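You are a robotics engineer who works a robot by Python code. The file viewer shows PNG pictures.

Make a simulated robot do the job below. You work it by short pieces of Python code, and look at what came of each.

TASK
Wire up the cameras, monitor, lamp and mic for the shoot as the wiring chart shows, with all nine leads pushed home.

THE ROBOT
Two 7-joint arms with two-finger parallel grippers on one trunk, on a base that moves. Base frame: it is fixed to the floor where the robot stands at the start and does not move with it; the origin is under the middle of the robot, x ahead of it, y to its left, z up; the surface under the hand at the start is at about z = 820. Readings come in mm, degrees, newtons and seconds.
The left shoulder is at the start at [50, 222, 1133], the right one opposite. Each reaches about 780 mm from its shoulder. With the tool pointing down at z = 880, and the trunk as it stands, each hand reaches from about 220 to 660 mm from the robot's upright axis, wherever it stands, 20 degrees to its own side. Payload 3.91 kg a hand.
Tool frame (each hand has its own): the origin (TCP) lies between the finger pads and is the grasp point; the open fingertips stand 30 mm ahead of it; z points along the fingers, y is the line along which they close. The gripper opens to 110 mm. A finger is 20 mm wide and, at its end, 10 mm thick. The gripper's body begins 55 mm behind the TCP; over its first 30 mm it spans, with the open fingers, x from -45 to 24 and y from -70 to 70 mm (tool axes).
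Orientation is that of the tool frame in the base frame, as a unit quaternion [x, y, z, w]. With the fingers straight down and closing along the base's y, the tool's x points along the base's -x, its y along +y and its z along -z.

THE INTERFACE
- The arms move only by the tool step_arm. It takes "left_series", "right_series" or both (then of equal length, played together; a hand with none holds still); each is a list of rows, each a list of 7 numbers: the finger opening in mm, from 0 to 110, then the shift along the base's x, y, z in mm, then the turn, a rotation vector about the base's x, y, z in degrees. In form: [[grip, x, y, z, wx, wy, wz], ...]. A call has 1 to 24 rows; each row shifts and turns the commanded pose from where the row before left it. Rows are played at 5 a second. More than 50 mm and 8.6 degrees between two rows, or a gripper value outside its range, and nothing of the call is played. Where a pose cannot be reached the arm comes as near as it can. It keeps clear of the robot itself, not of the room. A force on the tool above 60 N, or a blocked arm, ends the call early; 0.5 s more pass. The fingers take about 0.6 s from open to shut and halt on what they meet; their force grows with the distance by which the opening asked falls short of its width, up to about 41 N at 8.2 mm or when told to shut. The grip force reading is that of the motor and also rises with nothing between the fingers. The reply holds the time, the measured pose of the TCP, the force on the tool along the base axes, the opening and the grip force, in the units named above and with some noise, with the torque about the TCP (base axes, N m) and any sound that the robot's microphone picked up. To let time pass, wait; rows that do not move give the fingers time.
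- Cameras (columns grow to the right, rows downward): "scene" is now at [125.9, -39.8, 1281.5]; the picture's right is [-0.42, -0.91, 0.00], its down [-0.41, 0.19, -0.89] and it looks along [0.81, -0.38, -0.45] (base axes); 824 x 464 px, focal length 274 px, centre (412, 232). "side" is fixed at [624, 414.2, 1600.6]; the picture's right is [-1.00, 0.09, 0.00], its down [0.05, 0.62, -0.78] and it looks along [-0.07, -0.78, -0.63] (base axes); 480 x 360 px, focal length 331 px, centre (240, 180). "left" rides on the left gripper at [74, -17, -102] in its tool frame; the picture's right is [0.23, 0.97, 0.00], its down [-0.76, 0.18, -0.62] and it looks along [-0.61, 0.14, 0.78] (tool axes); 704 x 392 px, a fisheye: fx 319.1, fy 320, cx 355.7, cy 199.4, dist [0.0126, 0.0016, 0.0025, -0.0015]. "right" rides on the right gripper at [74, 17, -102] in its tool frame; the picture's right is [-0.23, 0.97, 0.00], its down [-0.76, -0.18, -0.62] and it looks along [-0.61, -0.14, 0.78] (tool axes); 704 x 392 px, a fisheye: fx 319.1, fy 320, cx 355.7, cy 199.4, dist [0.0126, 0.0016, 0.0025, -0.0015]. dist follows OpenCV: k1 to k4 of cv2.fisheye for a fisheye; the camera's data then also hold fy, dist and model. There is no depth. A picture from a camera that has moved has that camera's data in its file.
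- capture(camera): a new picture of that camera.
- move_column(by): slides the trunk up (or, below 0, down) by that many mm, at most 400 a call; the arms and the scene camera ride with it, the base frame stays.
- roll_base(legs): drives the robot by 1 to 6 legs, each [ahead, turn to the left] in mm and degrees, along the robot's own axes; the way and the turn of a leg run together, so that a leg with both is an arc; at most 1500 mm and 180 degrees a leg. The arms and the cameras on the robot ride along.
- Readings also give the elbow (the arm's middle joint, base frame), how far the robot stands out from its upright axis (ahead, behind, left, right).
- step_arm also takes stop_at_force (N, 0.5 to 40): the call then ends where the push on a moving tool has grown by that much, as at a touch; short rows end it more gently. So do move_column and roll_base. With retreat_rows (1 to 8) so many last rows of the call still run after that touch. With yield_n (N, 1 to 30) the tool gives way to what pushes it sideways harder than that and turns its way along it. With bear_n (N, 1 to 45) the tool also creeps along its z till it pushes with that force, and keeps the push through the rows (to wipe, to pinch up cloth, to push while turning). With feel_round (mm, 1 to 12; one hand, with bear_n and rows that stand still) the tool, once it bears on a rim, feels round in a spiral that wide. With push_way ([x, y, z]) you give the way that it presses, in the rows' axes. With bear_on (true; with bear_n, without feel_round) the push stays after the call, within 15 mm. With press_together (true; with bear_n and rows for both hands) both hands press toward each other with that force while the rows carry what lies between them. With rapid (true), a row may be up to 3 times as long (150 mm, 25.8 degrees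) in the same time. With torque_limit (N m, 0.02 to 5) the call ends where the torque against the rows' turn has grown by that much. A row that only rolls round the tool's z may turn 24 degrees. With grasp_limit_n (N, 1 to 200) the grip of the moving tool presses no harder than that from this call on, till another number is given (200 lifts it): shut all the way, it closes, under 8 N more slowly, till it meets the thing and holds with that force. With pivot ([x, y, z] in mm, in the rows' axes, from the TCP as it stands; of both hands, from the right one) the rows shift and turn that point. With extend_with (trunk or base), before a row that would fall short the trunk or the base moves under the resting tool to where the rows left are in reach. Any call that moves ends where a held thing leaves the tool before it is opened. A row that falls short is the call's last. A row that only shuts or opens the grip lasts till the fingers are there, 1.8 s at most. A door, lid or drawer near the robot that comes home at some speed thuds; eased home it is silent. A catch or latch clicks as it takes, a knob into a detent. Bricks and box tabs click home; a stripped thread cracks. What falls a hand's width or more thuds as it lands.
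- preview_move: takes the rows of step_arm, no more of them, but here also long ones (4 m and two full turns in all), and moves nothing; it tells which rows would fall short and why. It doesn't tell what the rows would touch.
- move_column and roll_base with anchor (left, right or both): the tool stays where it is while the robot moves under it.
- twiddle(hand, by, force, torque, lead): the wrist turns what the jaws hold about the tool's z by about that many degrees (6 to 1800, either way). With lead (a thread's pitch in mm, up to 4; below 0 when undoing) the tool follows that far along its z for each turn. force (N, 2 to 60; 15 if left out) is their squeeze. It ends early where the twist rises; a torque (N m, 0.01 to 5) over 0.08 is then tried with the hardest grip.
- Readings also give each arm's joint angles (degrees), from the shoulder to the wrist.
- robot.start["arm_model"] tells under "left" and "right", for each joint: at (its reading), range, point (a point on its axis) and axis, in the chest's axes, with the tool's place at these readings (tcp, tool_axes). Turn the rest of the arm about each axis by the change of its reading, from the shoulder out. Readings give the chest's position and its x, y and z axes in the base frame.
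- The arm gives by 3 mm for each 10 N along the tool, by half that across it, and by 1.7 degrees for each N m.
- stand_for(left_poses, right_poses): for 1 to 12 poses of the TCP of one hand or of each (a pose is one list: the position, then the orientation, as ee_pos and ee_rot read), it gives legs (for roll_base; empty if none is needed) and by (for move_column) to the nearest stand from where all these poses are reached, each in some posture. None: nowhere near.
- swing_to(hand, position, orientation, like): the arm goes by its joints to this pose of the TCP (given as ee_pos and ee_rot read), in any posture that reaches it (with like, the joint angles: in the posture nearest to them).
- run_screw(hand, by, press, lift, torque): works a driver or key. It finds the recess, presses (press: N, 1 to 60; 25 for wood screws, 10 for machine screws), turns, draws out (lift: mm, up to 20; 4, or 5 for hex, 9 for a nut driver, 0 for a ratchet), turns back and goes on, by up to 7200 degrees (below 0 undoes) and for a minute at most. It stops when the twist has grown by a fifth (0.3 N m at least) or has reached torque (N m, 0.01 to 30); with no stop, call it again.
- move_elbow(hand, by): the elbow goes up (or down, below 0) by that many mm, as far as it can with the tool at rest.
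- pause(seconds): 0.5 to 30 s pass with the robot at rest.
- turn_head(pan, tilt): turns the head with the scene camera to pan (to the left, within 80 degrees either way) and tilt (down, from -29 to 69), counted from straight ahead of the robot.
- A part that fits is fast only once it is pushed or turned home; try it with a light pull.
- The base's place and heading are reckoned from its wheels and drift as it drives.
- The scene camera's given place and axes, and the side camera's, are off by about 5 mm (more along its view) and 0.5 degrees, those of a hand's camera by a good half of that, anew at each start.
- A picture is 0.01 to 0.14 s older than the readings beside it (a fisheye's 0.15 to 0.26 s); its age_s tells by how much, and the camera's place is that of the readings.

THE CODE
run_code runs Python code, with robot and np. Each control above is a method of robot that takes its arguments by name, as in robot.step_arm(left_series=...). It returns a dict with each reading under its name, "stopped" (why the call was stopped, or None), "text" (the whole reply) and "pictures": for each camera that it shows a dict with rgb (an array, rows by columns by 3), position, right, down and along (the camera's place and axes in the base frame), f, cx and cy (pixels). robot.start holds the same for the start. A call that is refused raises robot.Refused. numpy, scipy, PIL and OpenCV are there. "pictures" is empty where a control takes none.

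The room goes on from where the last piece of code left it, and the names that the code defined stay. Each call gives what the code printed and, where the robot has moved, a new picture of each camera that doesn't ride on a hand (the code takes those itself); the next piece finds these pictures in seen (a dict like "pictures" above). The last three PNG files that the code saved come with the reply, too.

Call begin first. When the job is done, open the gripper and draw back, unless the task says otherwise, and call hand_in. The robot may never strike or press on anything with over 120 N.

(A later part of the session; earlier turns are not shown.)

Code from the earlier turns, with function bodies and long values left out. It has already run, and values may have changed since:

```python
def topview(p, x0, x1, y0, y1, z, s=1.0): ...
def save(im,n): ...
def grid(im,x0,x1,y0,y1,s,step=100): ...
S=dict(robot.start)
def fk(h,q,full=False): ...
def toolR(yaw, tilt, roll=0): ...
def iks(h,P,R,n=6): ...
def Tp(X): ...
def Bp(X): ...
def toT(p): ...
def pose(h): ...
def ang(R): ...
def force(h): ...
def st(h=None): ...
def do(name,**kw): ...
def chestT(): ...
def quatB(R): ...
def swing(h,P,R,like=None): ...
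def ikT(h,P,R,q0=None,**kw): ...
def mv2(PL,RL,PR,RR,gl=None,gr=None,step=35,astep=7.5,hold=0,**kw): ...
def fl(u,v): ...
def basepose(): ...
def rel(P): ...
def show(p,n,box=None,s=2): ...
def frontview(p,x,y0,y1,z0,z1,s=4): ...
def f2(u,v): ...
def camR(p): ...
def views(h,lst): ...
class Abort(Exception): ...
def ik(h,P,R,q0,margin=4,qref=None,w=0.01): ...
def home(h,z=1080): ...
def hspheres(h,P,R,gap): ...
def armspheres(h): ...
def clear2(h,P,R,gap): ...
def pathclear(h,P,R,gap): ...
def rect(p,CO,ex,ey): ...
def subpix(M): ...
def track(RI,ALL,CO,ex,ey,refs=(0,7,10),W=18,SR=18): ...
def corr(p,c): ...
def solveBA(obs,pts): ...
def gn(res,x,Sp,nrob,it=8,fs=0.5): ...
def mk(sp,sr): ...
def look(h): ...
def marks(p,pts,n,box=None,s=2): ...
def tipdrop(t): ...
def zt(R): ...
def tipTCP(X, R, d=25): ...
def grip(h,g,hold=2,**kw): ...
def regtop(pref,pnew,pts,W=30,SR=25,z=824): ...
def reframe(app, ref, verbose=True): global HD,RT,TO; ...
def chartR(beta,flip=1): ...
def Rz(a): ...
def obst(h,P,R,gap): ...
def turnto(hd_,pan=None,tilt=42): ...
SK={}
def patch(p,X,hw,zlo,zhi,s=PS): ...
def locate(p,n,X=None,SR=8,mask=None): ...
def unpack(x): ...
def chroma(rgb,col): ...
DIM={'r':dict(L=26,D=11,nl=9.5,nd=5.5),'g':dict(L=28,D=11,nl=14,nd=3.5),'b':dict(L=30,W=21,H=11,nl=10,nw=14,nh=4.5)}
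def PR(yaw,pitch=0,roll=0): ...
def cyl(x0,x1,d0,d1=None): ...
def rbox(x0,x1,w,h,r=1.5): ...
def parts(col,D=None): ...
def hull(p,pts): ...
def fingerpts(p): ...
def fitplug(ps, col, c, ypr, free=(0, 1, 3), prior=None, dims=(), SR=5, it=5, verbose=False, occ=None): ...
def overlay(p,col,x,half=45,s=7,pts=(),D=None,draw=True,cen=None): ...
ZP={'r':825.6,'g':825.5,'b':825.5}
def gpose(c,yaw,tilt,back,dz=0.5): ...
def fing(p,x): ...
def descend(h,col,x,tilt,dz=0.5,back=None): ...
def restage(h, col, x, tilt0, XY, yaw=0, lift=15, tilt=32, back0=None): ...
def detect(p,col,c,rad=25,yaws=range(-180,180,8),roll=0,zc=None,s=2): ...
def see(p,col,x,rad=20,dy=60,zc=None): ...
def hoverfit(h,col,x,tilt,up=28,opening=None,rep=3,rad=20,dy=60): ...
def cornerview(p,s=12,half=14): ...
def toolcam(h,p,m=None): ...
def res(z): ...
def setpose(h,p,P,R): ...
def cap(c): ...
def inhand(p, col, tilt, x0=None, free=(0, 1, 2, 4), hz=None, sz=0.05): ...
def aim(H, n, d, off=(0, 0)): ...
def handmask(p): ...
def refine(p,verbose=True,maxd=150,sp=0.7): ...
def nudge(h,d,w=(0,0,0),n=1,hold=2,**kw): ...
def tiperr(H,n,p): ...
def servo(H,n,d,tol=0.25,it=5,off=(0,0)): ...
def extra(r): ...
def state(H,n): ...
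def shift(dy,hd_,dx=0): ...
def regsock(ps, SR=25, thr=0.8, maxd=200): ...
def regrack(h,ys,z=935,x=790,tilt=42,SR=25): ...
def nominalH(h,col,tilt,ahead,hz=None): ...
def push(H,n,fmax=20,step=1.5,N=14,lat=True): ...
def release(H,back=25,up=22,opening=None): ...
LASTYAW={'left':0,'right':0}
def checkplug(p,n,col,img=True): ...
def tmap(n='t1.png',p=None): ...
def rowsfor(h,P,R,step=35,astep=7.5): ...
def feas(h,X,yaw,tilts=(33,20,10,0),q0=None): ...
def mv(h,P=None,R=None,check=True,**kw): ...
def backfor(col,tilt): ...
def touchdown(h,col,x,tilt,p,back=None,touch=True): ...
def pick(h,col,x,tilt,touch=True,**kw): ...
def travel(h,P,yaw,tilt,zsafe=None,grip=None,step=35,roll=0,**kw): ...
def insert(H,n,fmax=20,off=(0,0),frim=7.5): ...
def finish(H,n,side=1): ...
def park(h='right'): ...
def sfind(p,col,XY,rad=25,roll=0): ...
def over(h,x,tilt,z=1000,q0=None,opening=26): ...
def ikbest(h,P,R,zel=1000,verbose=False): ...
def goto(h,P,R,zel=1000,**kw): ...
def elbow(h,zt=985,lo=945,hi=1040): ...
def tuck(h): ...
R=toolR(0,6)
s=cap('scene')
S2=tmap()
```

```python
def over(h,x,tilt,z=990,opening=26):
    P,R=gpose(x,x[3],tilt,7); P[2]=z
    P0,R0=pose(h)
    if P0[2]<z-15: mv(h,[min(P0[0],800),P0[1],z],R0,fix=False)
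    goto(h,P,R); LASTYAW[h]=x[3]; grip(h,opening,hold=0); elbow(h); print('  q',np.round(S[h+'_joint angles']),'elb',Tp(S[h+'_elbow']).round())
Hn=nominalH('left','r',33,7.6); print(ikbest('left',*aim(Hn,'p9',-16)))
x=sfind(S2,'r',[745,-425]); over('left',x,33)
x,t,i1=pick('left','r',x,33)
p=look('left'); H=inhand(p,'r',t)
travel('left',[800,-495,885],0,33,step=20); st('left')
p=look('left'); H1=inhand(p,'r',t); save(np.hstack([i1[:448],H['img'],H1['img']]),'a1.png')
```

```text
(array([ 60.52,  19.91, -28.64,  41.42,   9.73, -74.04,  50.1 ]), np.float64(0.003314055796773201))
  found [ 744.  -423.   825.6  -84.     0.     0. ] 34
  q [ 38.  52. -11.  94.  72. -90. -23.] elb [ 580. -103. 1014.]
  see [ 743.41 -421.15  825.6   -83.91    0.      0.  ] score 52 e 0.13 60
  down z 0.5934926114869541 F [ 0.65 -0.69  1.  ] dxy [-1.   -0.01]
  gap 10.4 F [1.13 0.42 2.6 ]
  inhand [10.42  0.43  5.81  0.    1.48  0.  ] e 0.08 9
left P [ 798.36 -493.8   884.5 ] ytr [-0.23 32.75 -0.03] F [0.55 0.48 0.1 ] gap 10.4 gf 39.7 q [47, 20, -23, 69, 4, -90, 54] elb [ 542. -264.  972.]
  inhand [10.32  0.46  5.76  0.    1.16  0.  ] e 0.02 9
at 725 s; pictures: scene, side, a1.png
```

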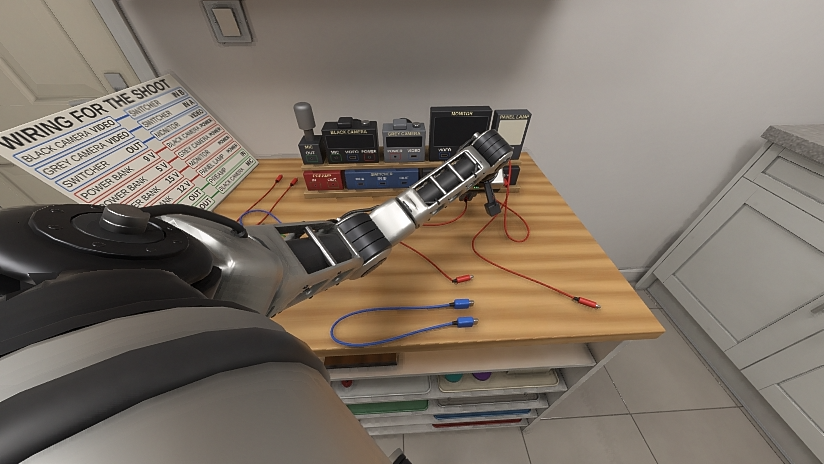

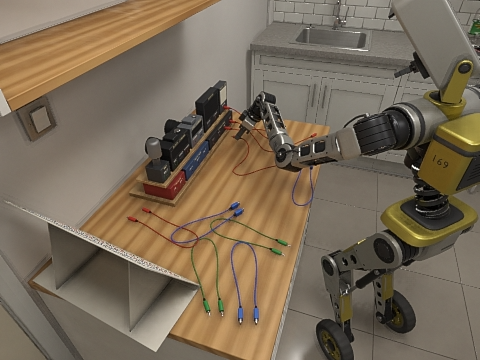

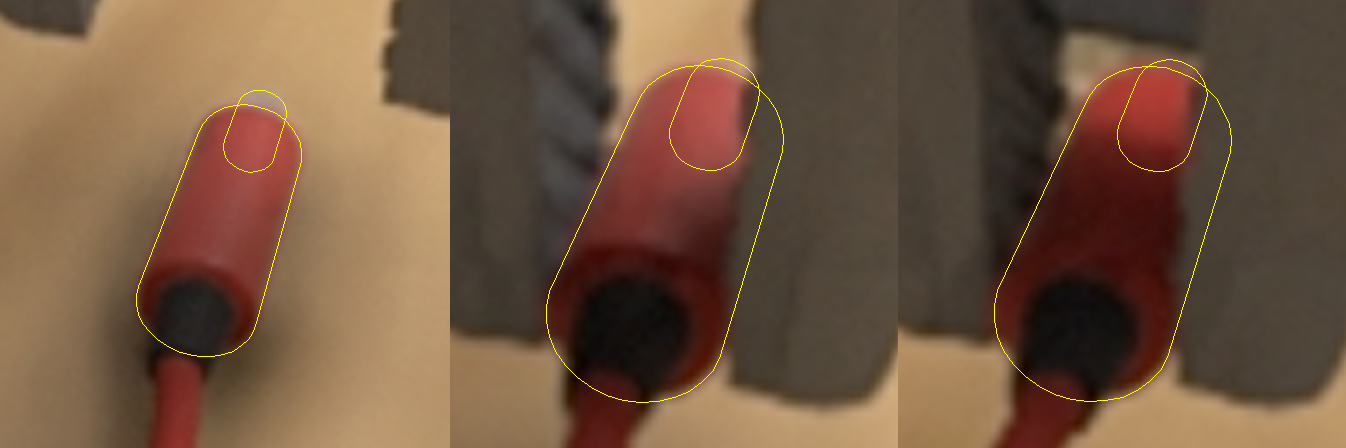

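```python
H=H1
ok,p=insert(H,'p9',off=(0.2,0.2)); print(ok)
H2=inhand(p,'r',t,x0=H['x'])
if ok: save(finish(H,'p9',side=1),'a1.png')
```

```text
refine [('p5', 0.98, [0.4, -0.8]), ('p12', 0.97, [-0.4, -0.9]), ('p15', 0.97, [-0.9, -0.9])] dP [0.86 0.08 0.42]
  err [-6.62 -2.38 -0.14] rot [-0.17  0.27 -0.02] F [0.06 0.58 0.2 ]
  err [-0.29  0.8  -0.06] rot [-0.21 -0.24  0.07] F [-0.1  -0.49 -0.6 ]
  err [ 0.64 -0.3  -0.09] rot [-0.21 -0.21  0.02] F [0.14 0.4  0.3 ]
  tip [-0.67  0.17 -0.39] F [ 0.8  -0.07  0.1 ] M [ 0.    0.02 -0.01] gap 10.4
  tip [-0.02  0.11 -0.38] F [-0.61  0.6   0.4 ] M [0.04 0.03 0.  ] gap 10.4
  tip [ 0.93  0.05 -0.21] F [-2.78 -0.42 -2.4 ] M [-0.01  0.09  0.01] gap 10.4
  tip [ 2.17  0.07 -0.37] F [-5.29  1.39 -0.4 ] M [0.01 0.14 0.07] gap 10.4
  tip [ 2.94  0.05 -0.31] F [-4.31  0.96 -1.2 ] M [0.04 0.15 0.  ] gap 10.4
  tip [ 3.69  0.06 -0.27] F [-7.91  0.16  0.  ] M [0.   0.21 0.03] gap 10.4
  tip [ 4.44  0.03 -0.22] F [-9.03  0.19 -1.5 ] M [0.01 0.21 0.03] gap 10.4
  tip [ 6.69  0.02 -0.24] F [-7.67  0.83 -0.7 ] M [0.04 0.22 0.04] gap 10.4
  >>  | heard: snap
  tip [ 7.77  0.04 -0.28] F [-7.61  1.41  0.4 ] M [-0.01  0.23  0.02] gap 10.4
  tip [ 8.83 -0.02 -0.17] F [-11.04   0.24   0.3 ] M [0.03 0.27 0.02] gap 10.4
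  tip [ 8.95  0.08 -0.25] F [-12.53   1.53  -1.  ] M [0.03 0.31 0.03] gap 10.4
  tip [ 8.86 -0.02 -0.27] F [-17.34   4.03   0.5 ] M [0.07 0.41 0.05] gap 10.4
  tip [ 8.96 -0.03 -0.3 ] F [-20.33   2.63   0.2 ] M [0.1  0.52 0.01] gap 10.4
  snap True depth 9.0 of 9.5
True
  inhand [9.53 0.42 6.12 0.   4.22 0.  ] e 0.1 9
  check p9 gap to panel 0.7 yaw,pitch [1.14 1.65] e 0.26 52 refs 6
at 751 s; pictures: scene, side, a1.png
```

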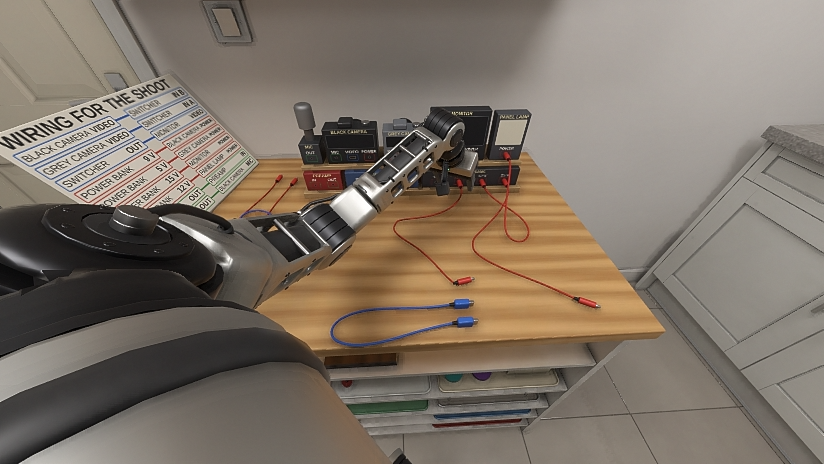

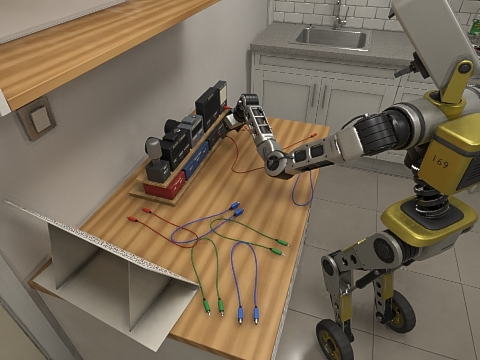

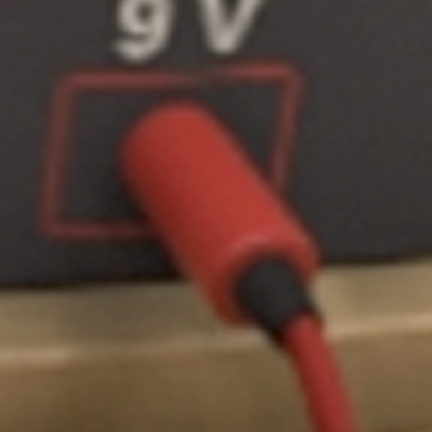

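```python
mv('left',[780,-400,960],toolR(-20,30),fix=False); travel('left',[770,50,900],-40,10,zsafe=950,grip=70); p=look('left'); show(p,'a1.png'); st('left')
save(grid(topview(p,650,900,-120,160,824,3.5),650,900,-120,160,3.5,50),'t1.png')
```

```text
left P [770.02  47.94 899.9 ] ytr [-39.88   9.97   0.36] F [ 0.44 -0.46  0.4 ] gap 70.3 gf 0.0 q [-31, 58, 62, 75, 62, -97, -37] elb [ 463.   57. 1023.]
at 757 s; pictures: scene, side, a1.png, t1.png
```

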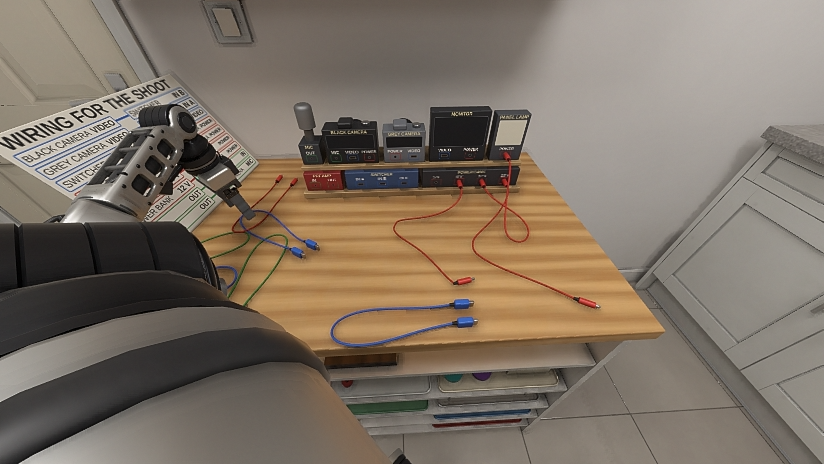

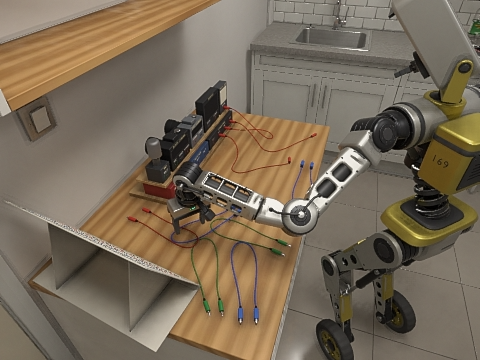

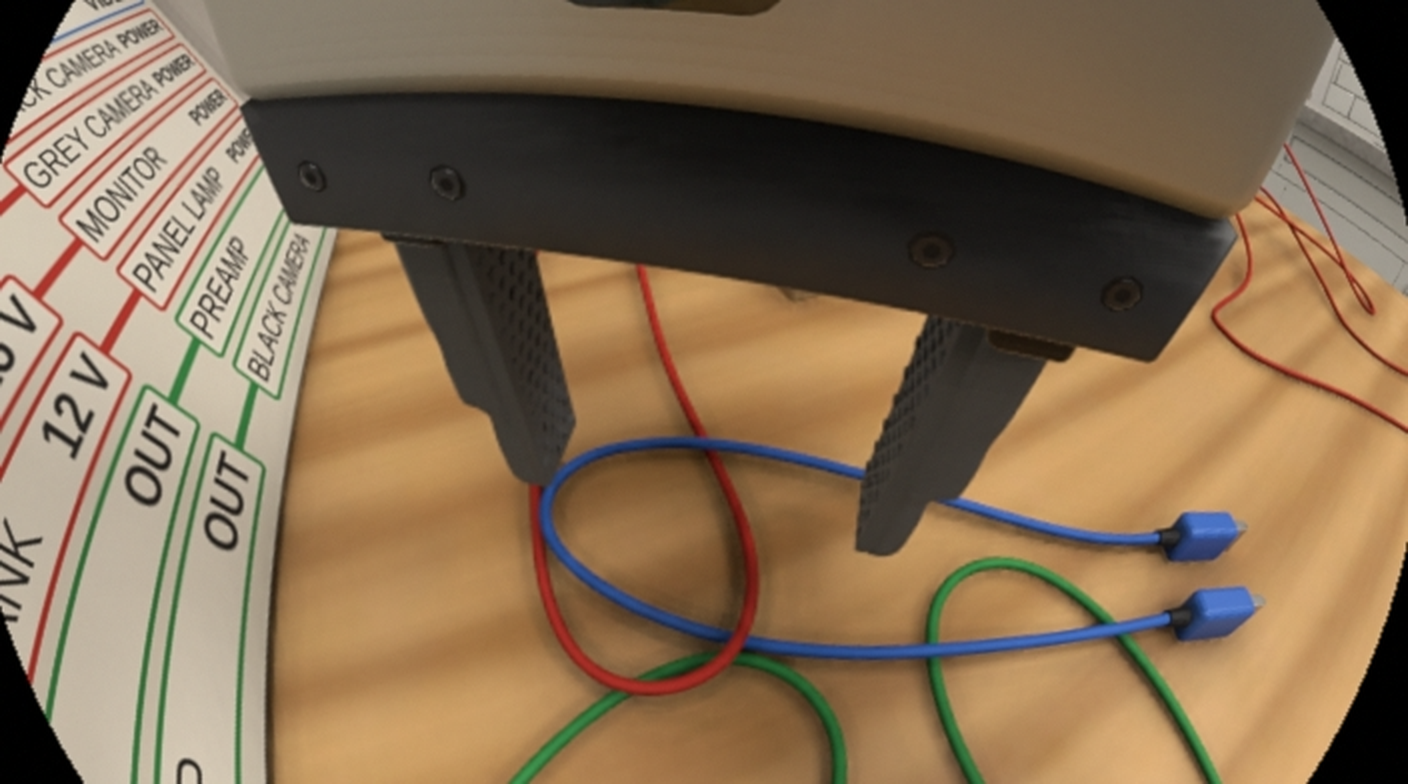

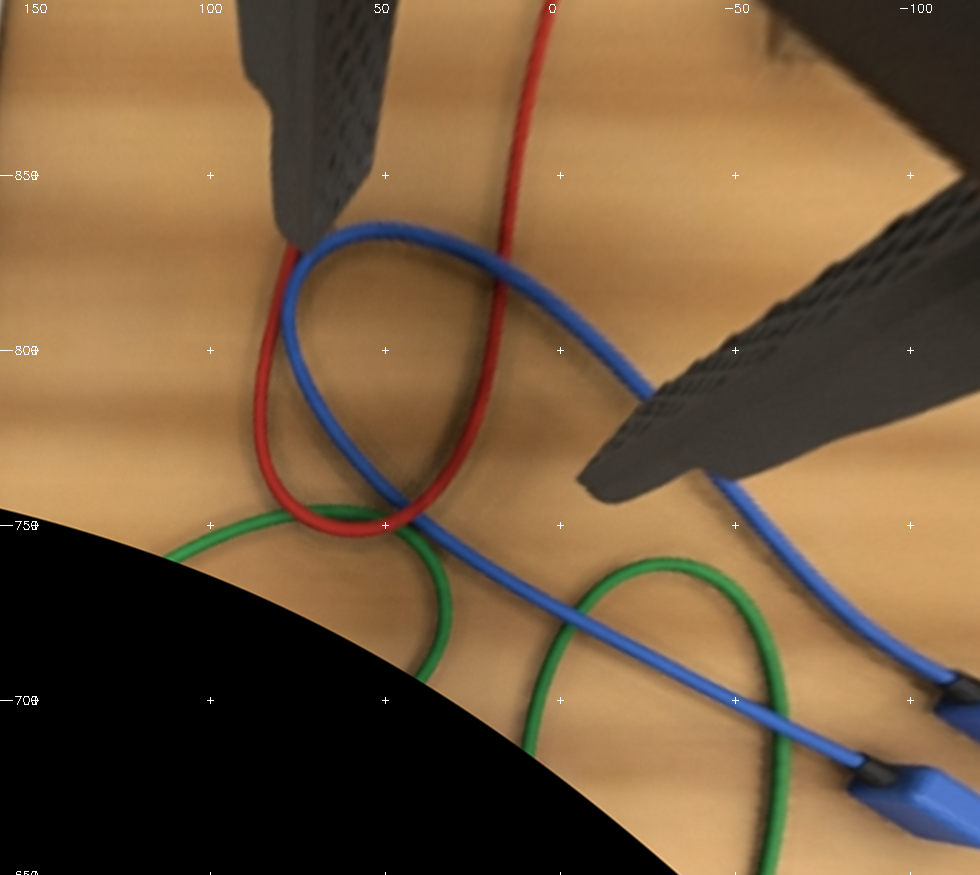

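```python
R=toolR(-8,6)
mv('left',[782,22,868],R,grip=18,step=10); mv('left',[782,22,852],R,step=4,hold=2,fix=False); st('left')
grip('left',0); st('left')
mv('left',[770,35,930],toolR(-8,15),step=8,fix=False)
mv('left',[770,45,1050],toolR(-8,35),step=8,astep=3,fix=False); elbow('left')
s=cap('scene'); show(s,'a1.png',(100,60,400,300),4)
mv('left',[780,30,1195],toolR(-8,55),step=8,astep=3,fix=False); do('pause',seconds=1.5); st('left')
s=cap('scene'); show(s,'a2.png',(100,30,400,300),4)
```

```text
left P [781.22  20.94 851.3 ] ytr [-8.1   5.99 -0.01] F [-0.36 -0.17  0.5 ] gap 17.9 gf 0.1 q [-22, 57, 47, 73, 54, -93, -2] elb [ 478.   38. 1008.]
left P [781.26  20.85 851.3 ] ytr [-8.1   5.99 -0.01] F [ 0.51  0.57 -0.5 ] gap 3.0 gf 40.9 q [-22, 57, 47, 73, 54, -93, -2] elb [ 478.   38. 1008.]
left P [ 780.53   28.78 1194.6 ] ytr [-8.1  54.96 -0.04] F [ 0.33  0.71 -0.7 ] gap 3.0 gf 41.2 q [-22, 64, 91, 100, 56, -99, 0] elb [ 492.   51. 1047.]
at 776 s; pictures: scene, side, a1.png, a2.png
```

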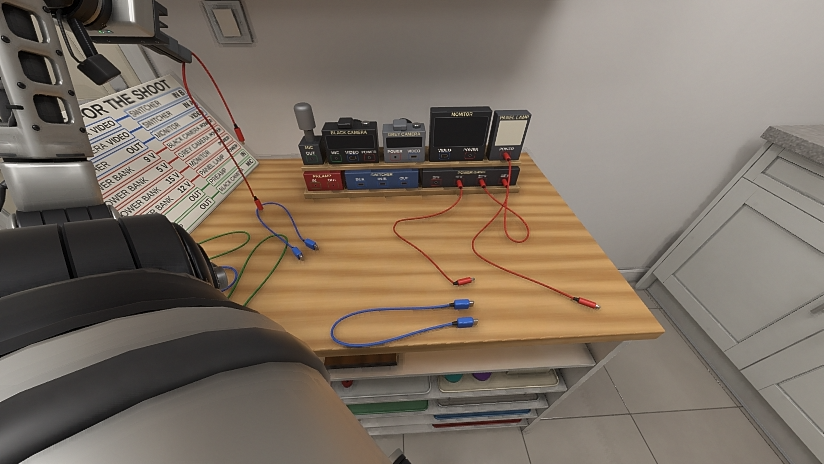

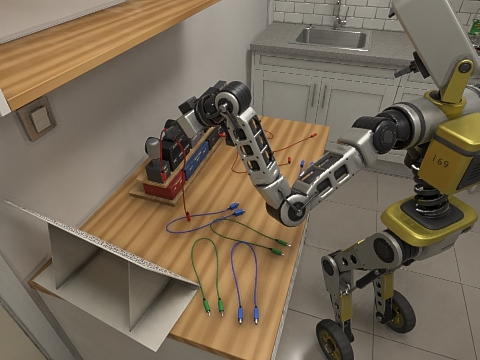

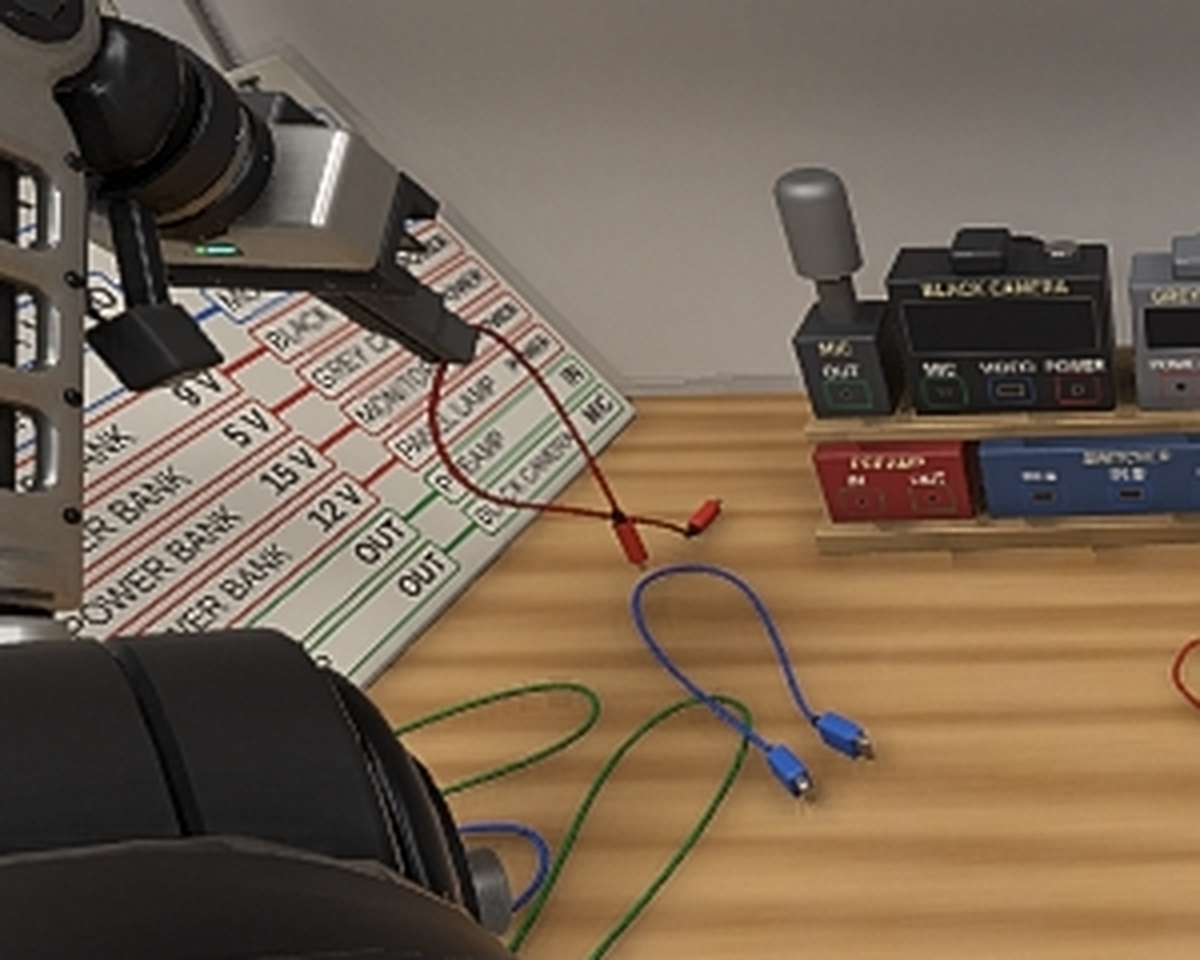

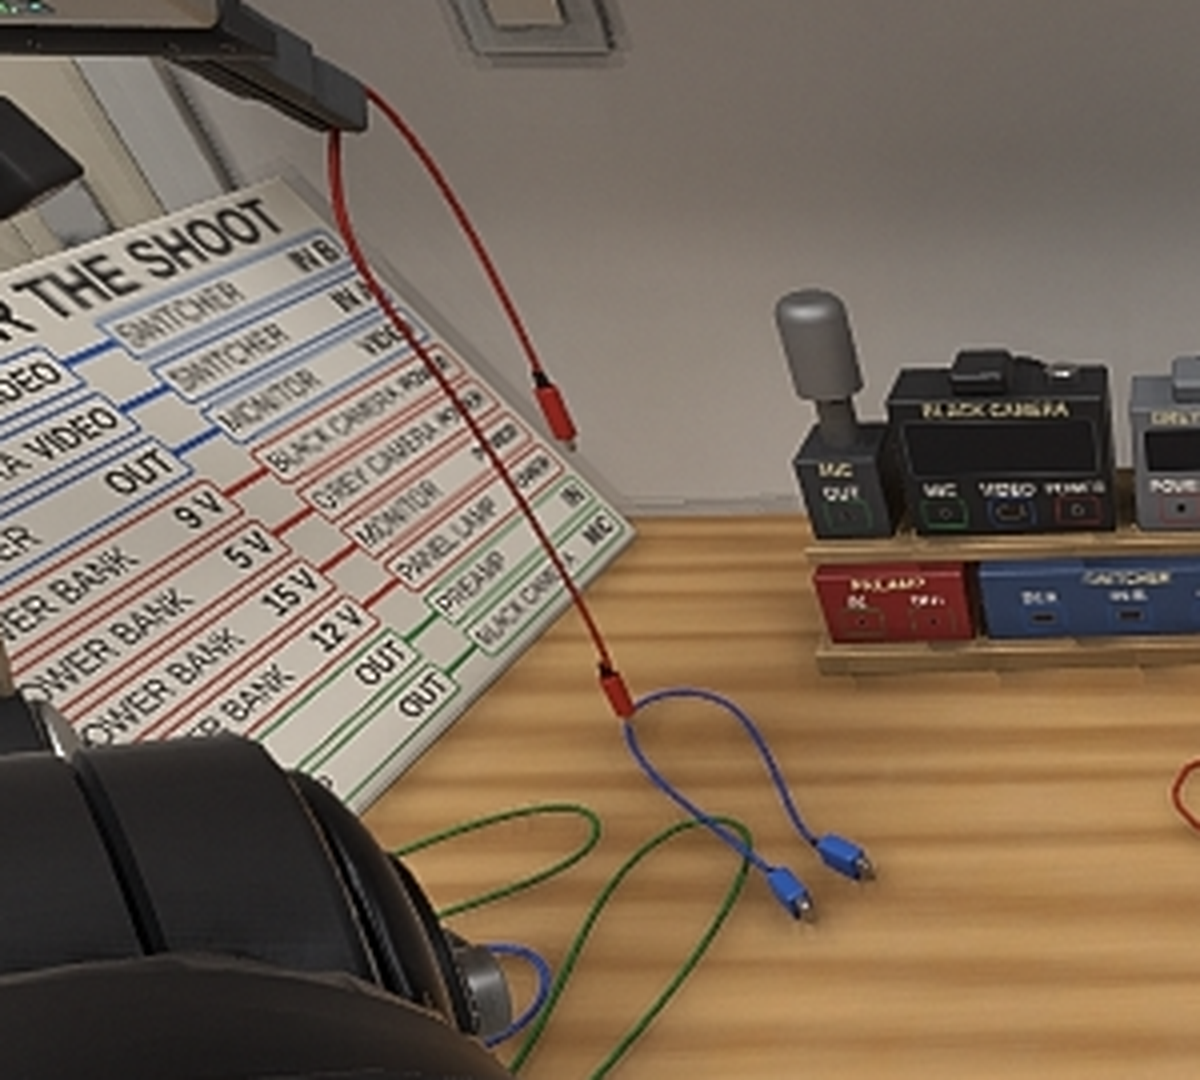

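```python
mv('left',[760,20,1235],toolR(0,58),step=10,fix=False)
mv('left',[750,-270,1235],toolR(25,58),step=12,fix=False); do('pause',seconds=2); st('left')
s=cap('scene'); d=cap('side'); show(s,'a1.png',(250,0,550,300),3)
mv('left',[750,-270,1170],toolR(25,55),step=10,fix=False)
mv('left',[700,-220,1060],toolR(30,42),step=12,fix=False); elbow('left')
mv('left',[650,-170,950],toolR(35,25),step=12,fix=False); elbow('left')
mv('left',[610,-140,860],toolR(35,10),step=12,fix=False); st('left')
grip('left',18); mv('left',[630,-130,960],toolR(20,20),fix=False); elbow('left'); mv('left',[640,20,1000],toolR(0,35),fix=False); S2=tmap(); st('left')
```

```text
left P [ 750.56 -271.51 1235.2 ] ytr [24.77 57.9   0.17] F [ 0.22 -0.01 -0.4 ] gap 2.7 gf 41.9 q [-36, 117, 61, 108, 58, -115, 91] elb [ 576.  -59. 1267.]
left P [ 609.3 -140.2  859.9] ytr [35.11 10.04  0.16] F [ 0.48 -0.55  0.1 ] gap 3.2 gf 40.8 q [-46, 53, 38, 131, 53, -98, 93] elb [ 421.   79. 1023.]
left P [640.41  20.09 998.6 ] ytr [ 0.16 35.13  0.14] F [ 0.34 -0.5   0.6 ] gap 17.9 gf 0.1 q [-48, 29, 89, 130, 61, -94, 14] elb [309.  73. 980.]
at 809 s; pictures: scene, side, a1.png, t1.png
```

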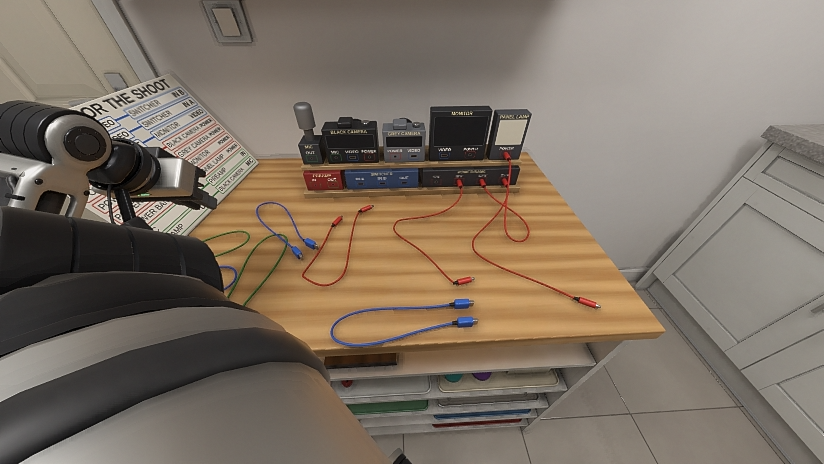

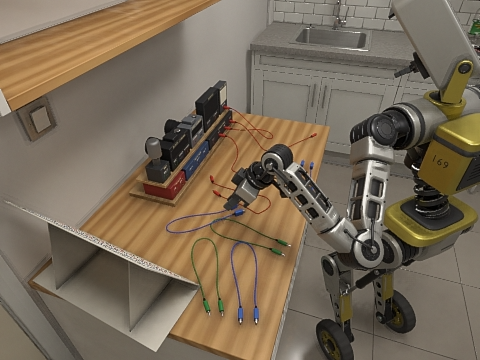

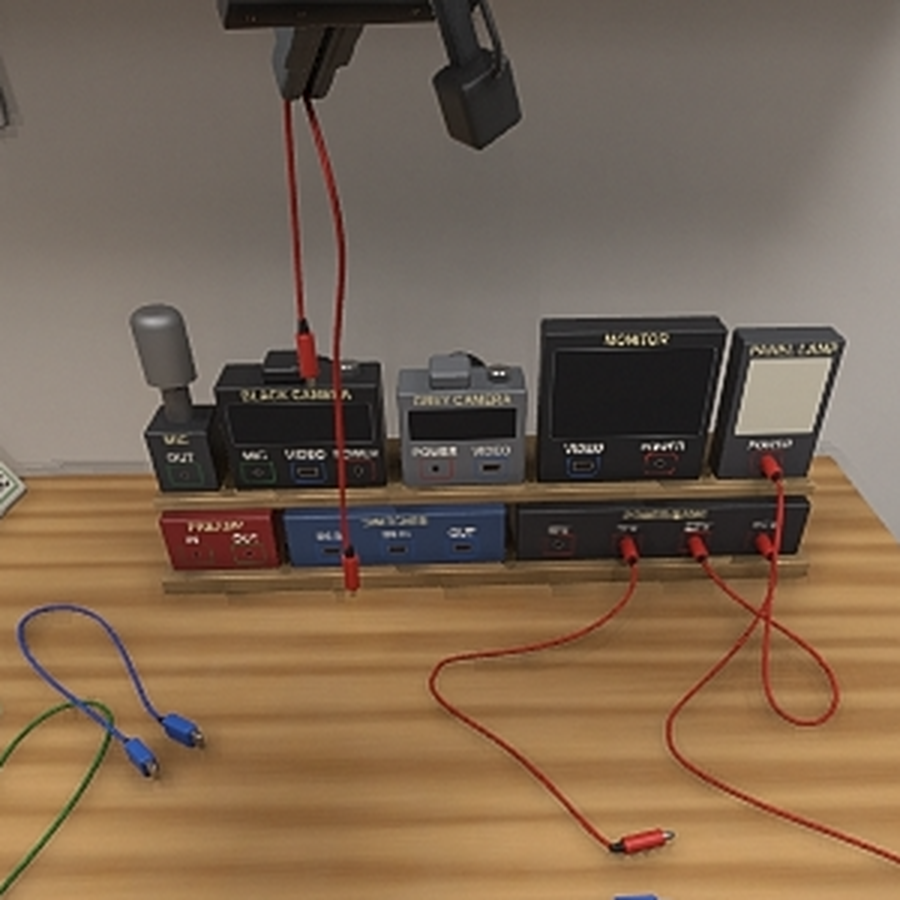

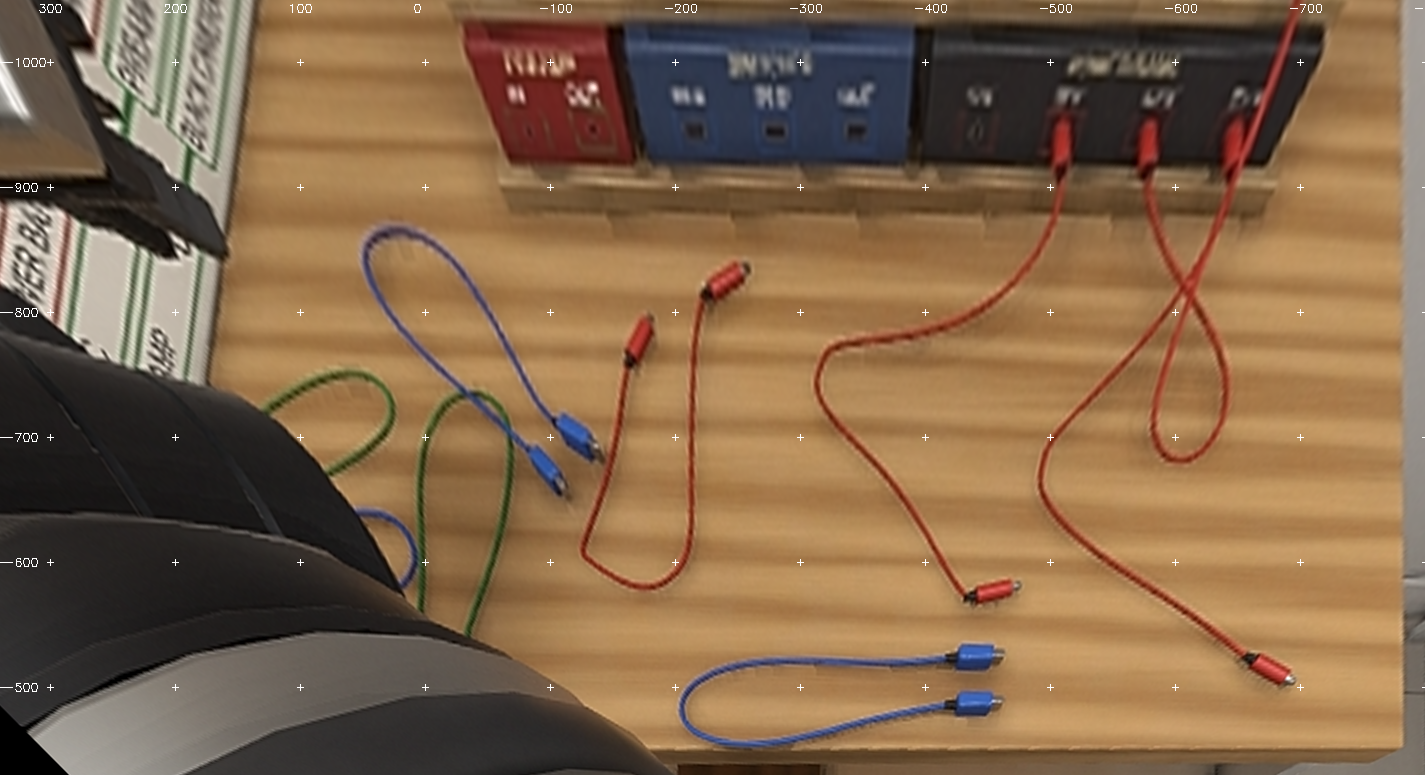

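```python
def fing2(p,x):
    # fingers hide only what lies beyond their near face; use slightly shrunk hulls
    g=p['gap']/2+0.9; out=[]
    for s in(1,-1):
        f=np.array([[xx,s*y,z] for xx in(9.4,10) for y,z in((g,30),(g+10,30),(g,-55),(g+18,-55),(g+14,5))],float); out.append(f@p['R'].T+p['P'])
    return out
def inhand(p,col,tilt,x0=None,free=(0,1,2,4),hz=None,sz=0.05,lat=0.15):
    h=p['h']; P,R=gpose([0,0],0,tilt,0,0); q=setpose(h,p,P,R); hz=ZP[col] if hz is None else hz
    if x0 is None: x0,_=detect(q,col,[backfor(col,tilt),0,hz],5,[0],zc=hz); x0[1]=0
    pr=lambda y:[(y[2]-(y[0]-2.5)*np.tan(np.radians(y[4]))-hz)/sz*0.15, y[4]/2.5*0.15, y[3]/1*.15,y[5]/1*.15,y[1]/lat*.15]
    x,e,n,_=fitplug([q],col,x0[:3],x0[3:],free=free,prior=pr,occ=fing,SR=3)
    Rp=PR(*x[3:]); tip=x[:3]+Rp[:,0]*(DIM[col]['L']/2+DIM[col]['nl'])
    print('  inhand',x-[0,0,820,0,0,0],'e',round(e,2),n)
    return dict(x=x,tip=R.T@(tip-P),Rp=R.T@Rp,c=R.T@(x[:3]-P),img=overlay(q,col,x,s=7,half=32),col=col,tilt=tilt,e=e,n=n,h=h)
OFF={'left':(0.05,-0.25),'right':(0.1,0.25)}
def fetch(h,col,x,n,via=None,tilt=33):
    over(h,x,tilt,opening=(DIM[col].get('D') or DIM[col]['W'])+14)
    x,t,i1=pick(h,col,x,tilt)
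    p=look(h); H0=inhand(p,col,t); z=SK[n][2]+28
    for v in (via or []): travel(h,[v[0],v[1],z+10],v[2],tilt,step=20)
    travel(h,[SK[n][0]-90,SK[n][1],z],0,tilt,step=20); st(h)
    p=look(h); H=inhand(p,col,t); save(np.hstack([i1[:448],H0['img'],H['img']]),'a2.png')
    if abs(H['x'][0]-H0['x'][0])>1.5 or abs(H['x'][4])>4 or H['e']>0.3: raise Abort('in-hand odd')
    return H
x=sfind(S2,'r',[826,-240]); H=fetch('left','r',x,'p5')
ok,p=insert(H,'p5',off=OFF['left']); print(ok)
if ok: save(finish(H,'p5',side=1),'a1.png')
```

```text
found [ 824.  -240.   825.6  -60.     0.     0. ] 37
  q [ 13.  56.  25.  90.  66. -94. -25.] elb [ 543.  -31. 1000.]
  see [ 823.98 -238.66  825.6   -57.87    0.      0.  ] score 50 e 0.12 61
  down z -0.8065073885131369 F [ 1.34 -0.26  2.7 ] dxy [-0.21  0.96]
  gap 10.5 F [-1.89 -0.44  2.9 ]
  inhand [ 8.77  0.43  5.6   0.   -0.03  0.  ] e 0.04 12
left P [ 805.99 -430.83  884.  ] ytr [ 0.07 33.04  0.19] F [ 0.   0.  -0.2] gap 10.5 gf 41.1 q [40, 32, -24, 81, 13, -91, 56] elb [ 553. -197.  964.]
  inhand [ 8.67  0.42  5.6   0.   -0.01  0.  ] e 0.09 12
  refine [('OUT', 0.98, [0.1, -1.0]), ('p9', 0.98, [-0.8, -0.8]), ('p12', 0.97, [-1.5, -0.8])] dP [0.97 0.47 0.48]
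  err [-8.77 -0.57 -0.43] rot [-0.09  0.   -0.3 ] F [ 1.16 -0.12  0.4 ]
  err [-0.22 -1.21 -0.11] rot [-0.08  0.01 -0.3 ] F [ 0.13  1.61 -0.4 ]
  err [0.36 0.39 0.54] rot [-0.08 -0.01 -0.32] F [ 0.63  0.07 -0.6 ]
  err [ 0.33  0.38 -0.66] rot [-0.09 -0.03 -0.34] F [ 0.27 -0.1   1.  ]
  tip [-1.54  0.4   0.19] F [-0.72 -0.12  0.1 ] M [-0.02 -0.01 -0.01] gap 10.5
  tip [-0.28  0.2  -0.76] F [-0.86 -0.29  0.2 ] M [0.   0.02 0.02] gap 10.5
  tip [ 0.97  0.26 -0.83] F [-1.48 -0.14  0.1 ] M [0.01 0.05 0.01] gap 10.5
  tip [ 2.01  0.18 -0.81] F [-3.54  1.66  0.  ] M [0.02 0.06 0.  ] gap 10.5
  tip [ 3.17  0.14 -0.84] F [-5.44  0.54  0.5 ] M [0.01 0.12 0.05] gap 10.5
  tip [ 3.56  0.15 -0.8 ] F [-7.4   1.18  1.  ] M [0.02 0.13 0.07] gap 10.5
  tip [ 4.33  0.24 -0.8 ] F [-8.86  0.05 -0.1 ] M [0.01 0.18 0.  ] gap 10.5
  tip [ 5.06  0.13 -0.8 ] F [-11.2    1.28   0.3 ] M [0.06 0.24 0.1 ] gap 10.5
  >>  | heard: snap
  tip [ 7.92  0.17 -0.78] F [-7.73  0.47  0.1 ] M [-0.01  0.18  0.02] gap 10.5
  tip [ 8.87  0.1  -0.69] F [-7.22  1.04 -1.1 ] M [-0.01  0.19 -0.01] gap 10.5
  tip [ 8.9   0.15 -0.69] F [-12.5   1.    0.1] M [0.02 0.33 0.01] gap 10.5
  tip [ 8.92  0.05 -0.76] F [-16.37   1.95   0.6 ] M [0.06 0.44 0.05] gap 10.5
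  tip [ 8.97  0.09 -0.77] F [-19.33   3.32   1.3 ] M [0.09 0.44 0.06] gap 10.5
  tip [ 9.08  0.11 -0.79] F [-23.78   2.45   1.7 ] M [0.07 0.55 0.04] gap 10.5
  snap True depth 9.1 of 9.5
True
  check p5 gap to panel 0.7 yaw,pitch [1.57 2.33] e 0.23 52 refs 5
at 856 s; pictures: scene, side, a2.png, a1.png
```

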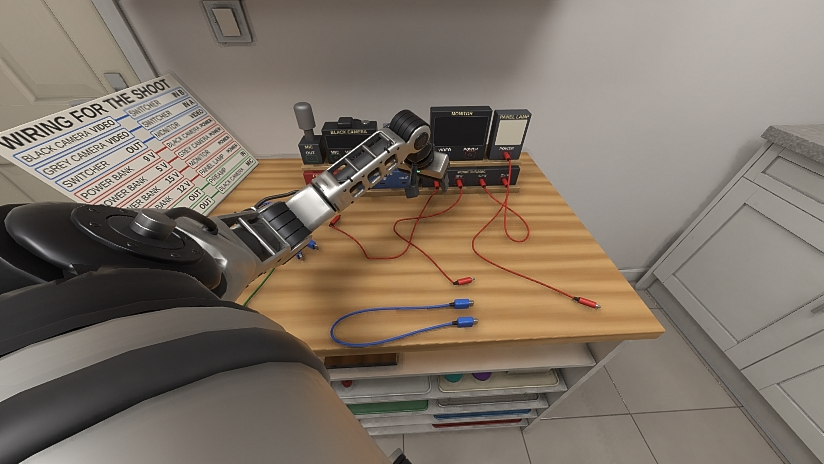

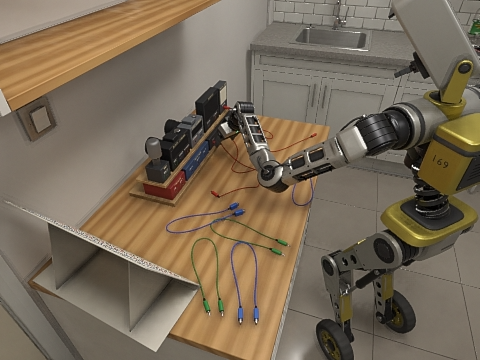

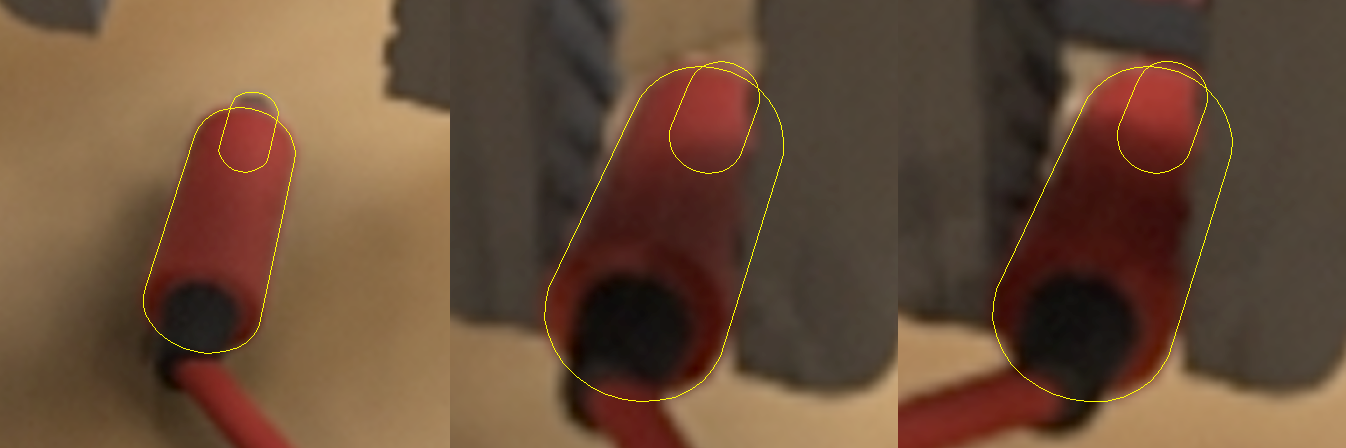

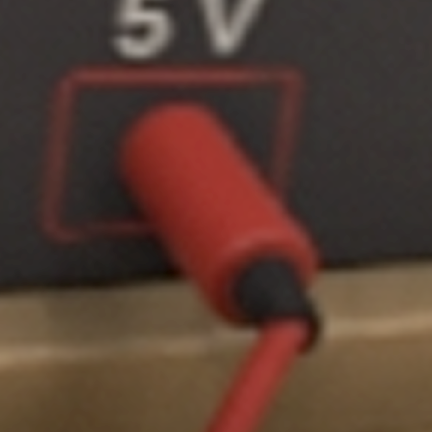

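```python
OFF['left']=(0.1,-0.5)
mv('left',[760,-330,1000],toolR(-20,35),fix=False); turnto(-58,pan=-5); 
goto('left',[740,-380,1010],toolR(0,42)); regrack('left',[-400,-230],z=945); st()
mv('left',[660,-20,1010],toolR(0,35),fix=False); S2=tmap()
x=sfind(S2,'r',[515,-675]); print(ikbest('left',*gpose(x,x[3],33,7.6)),ikbest('left',*aim(Hn,'mPOW',-16)))
```

```text
regsock 18 [-0.12 -3.61 -0.3 ] res 0.31 0.7
left P [ 789.34 -226.81  943.7 ] ytr [ 0.29 42.01  0.1 ] F [-0.17  0.36  0.2 ] gap 110.0 gf 0.2 q [14, 122, -55, 121, 41, -41, 112] elb [ 550.  -57. 1289.]
right P [  78.6  -834.75 1099.1 ] ytr [-47.86  50.     0.17] F [ 0.57 -0.73 -0.3 ] gap 70.3 gf 0.1 q [-8, 86, 27, 130, 74, -64, 33] elb [-277. -625. 1132.]
base [ 130.82 -293.11] -57.8 out [469.0, 293.0, 651.0, 584.0] chest [ 130.47 -292.39 1146.8 ] travel [-388.0, 95.0] t 865.1
Traceback (most recent call last):
  File "code84", line 5, in <module>
    mv('left',[660,-20,1010],toolR(0,35),fix=False); S2=tmap()
    ~~^^^^^^^^^^^^^^^^^^^^^^^^^^^^^^^^^^^^^^^^^^^^^
  File "code64", line 7, in mv
    if 'every row is in reach' not in t: raise Abort('preview: '+t[:260])
                                         ^^^^^^^^^^^^^^^^^^^^^^^^^^^^^^^^
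Abort: preview: left hand would fall short: row 5, 6, 7, 8 (row 5: joint 2 at its end (1 is at the shoulder); short by 5.0 mm and 0.0 degrees; another posture of the arm reaches the last pose; with extend_with the robot looks for a place from which the rows are in reach)
at 865 s; pictures: scene, side
```

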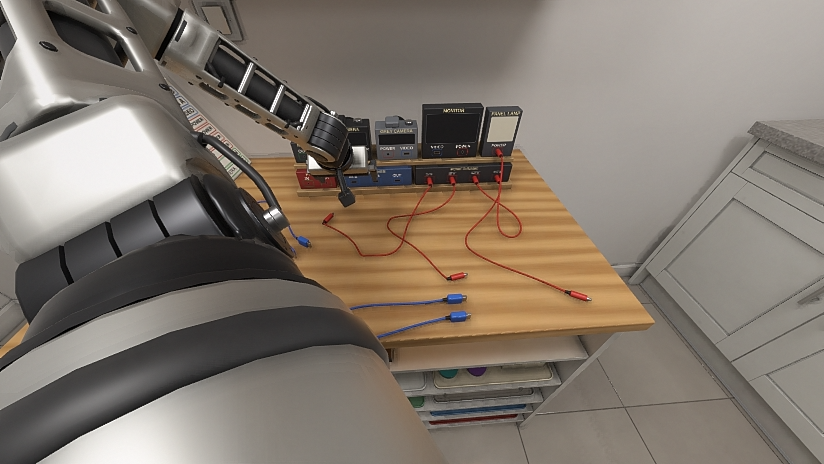

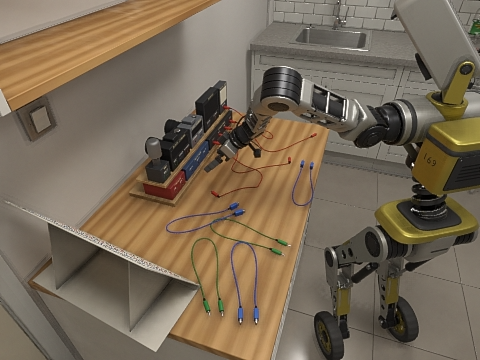

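```python
S2=cap('scene'); x=sfind(S2,'r',[515,-675]); print(ikbest('left',*gpose(x,x[3],33,7.6)),ikbest('left',*aim(Hn,'mPOW',-16)))
mv('left',[770,-260,1000],toolR(-10,42),fix=False)
H=fetch('left','r',x,'mPOW',via=[(640,-580,-70)])
```

```text
found [ 515.  -675.   825.6 -116.     0.     0. ] 43
(array([ 49.3 ,  39.9 , -57.02,  91.41,  70.2 , -62.74, -18.92]), np.float64(0.002046765098290752)) (array([ 58.48,  31.54, -11.68,  51.27,   4.63, -85.37,  43.  ]), np.float64(0.024622826911674174))
  q [ 57.  37. -42.  98.  73. -85. -13.] elb [ 604. -308. 1022.]
  see [ 513.58 -674.86  825.6  -119.24    0.      0.  ] score 52 e 0.08 62
  down z 0.19349261148686314 F [ 0.18 -0.14  3.  ] dxy [-0.43 -0.23]
  gap 10.1 F [-0.07 -1.03  3.1 ]
  inhand [8.16 0.4  5.65 0.   0.4  0.  ] e 0.03 11
left P [ 830.29 -522.92  952.9 ] ytr [ 0.09 32.97  0.02] F [ 0.1   0.49 -0.9 ] gap 10.1 gf 40.8 q [54, 44, -33, 74, 25, -95, 63] elb [ 614. -269. 1030.]
  inhand [7.85 0.34 5.69 0.   0.84 0.  ] e 0.26 11
at 889 s; pictures: scene, side, a2.png
```

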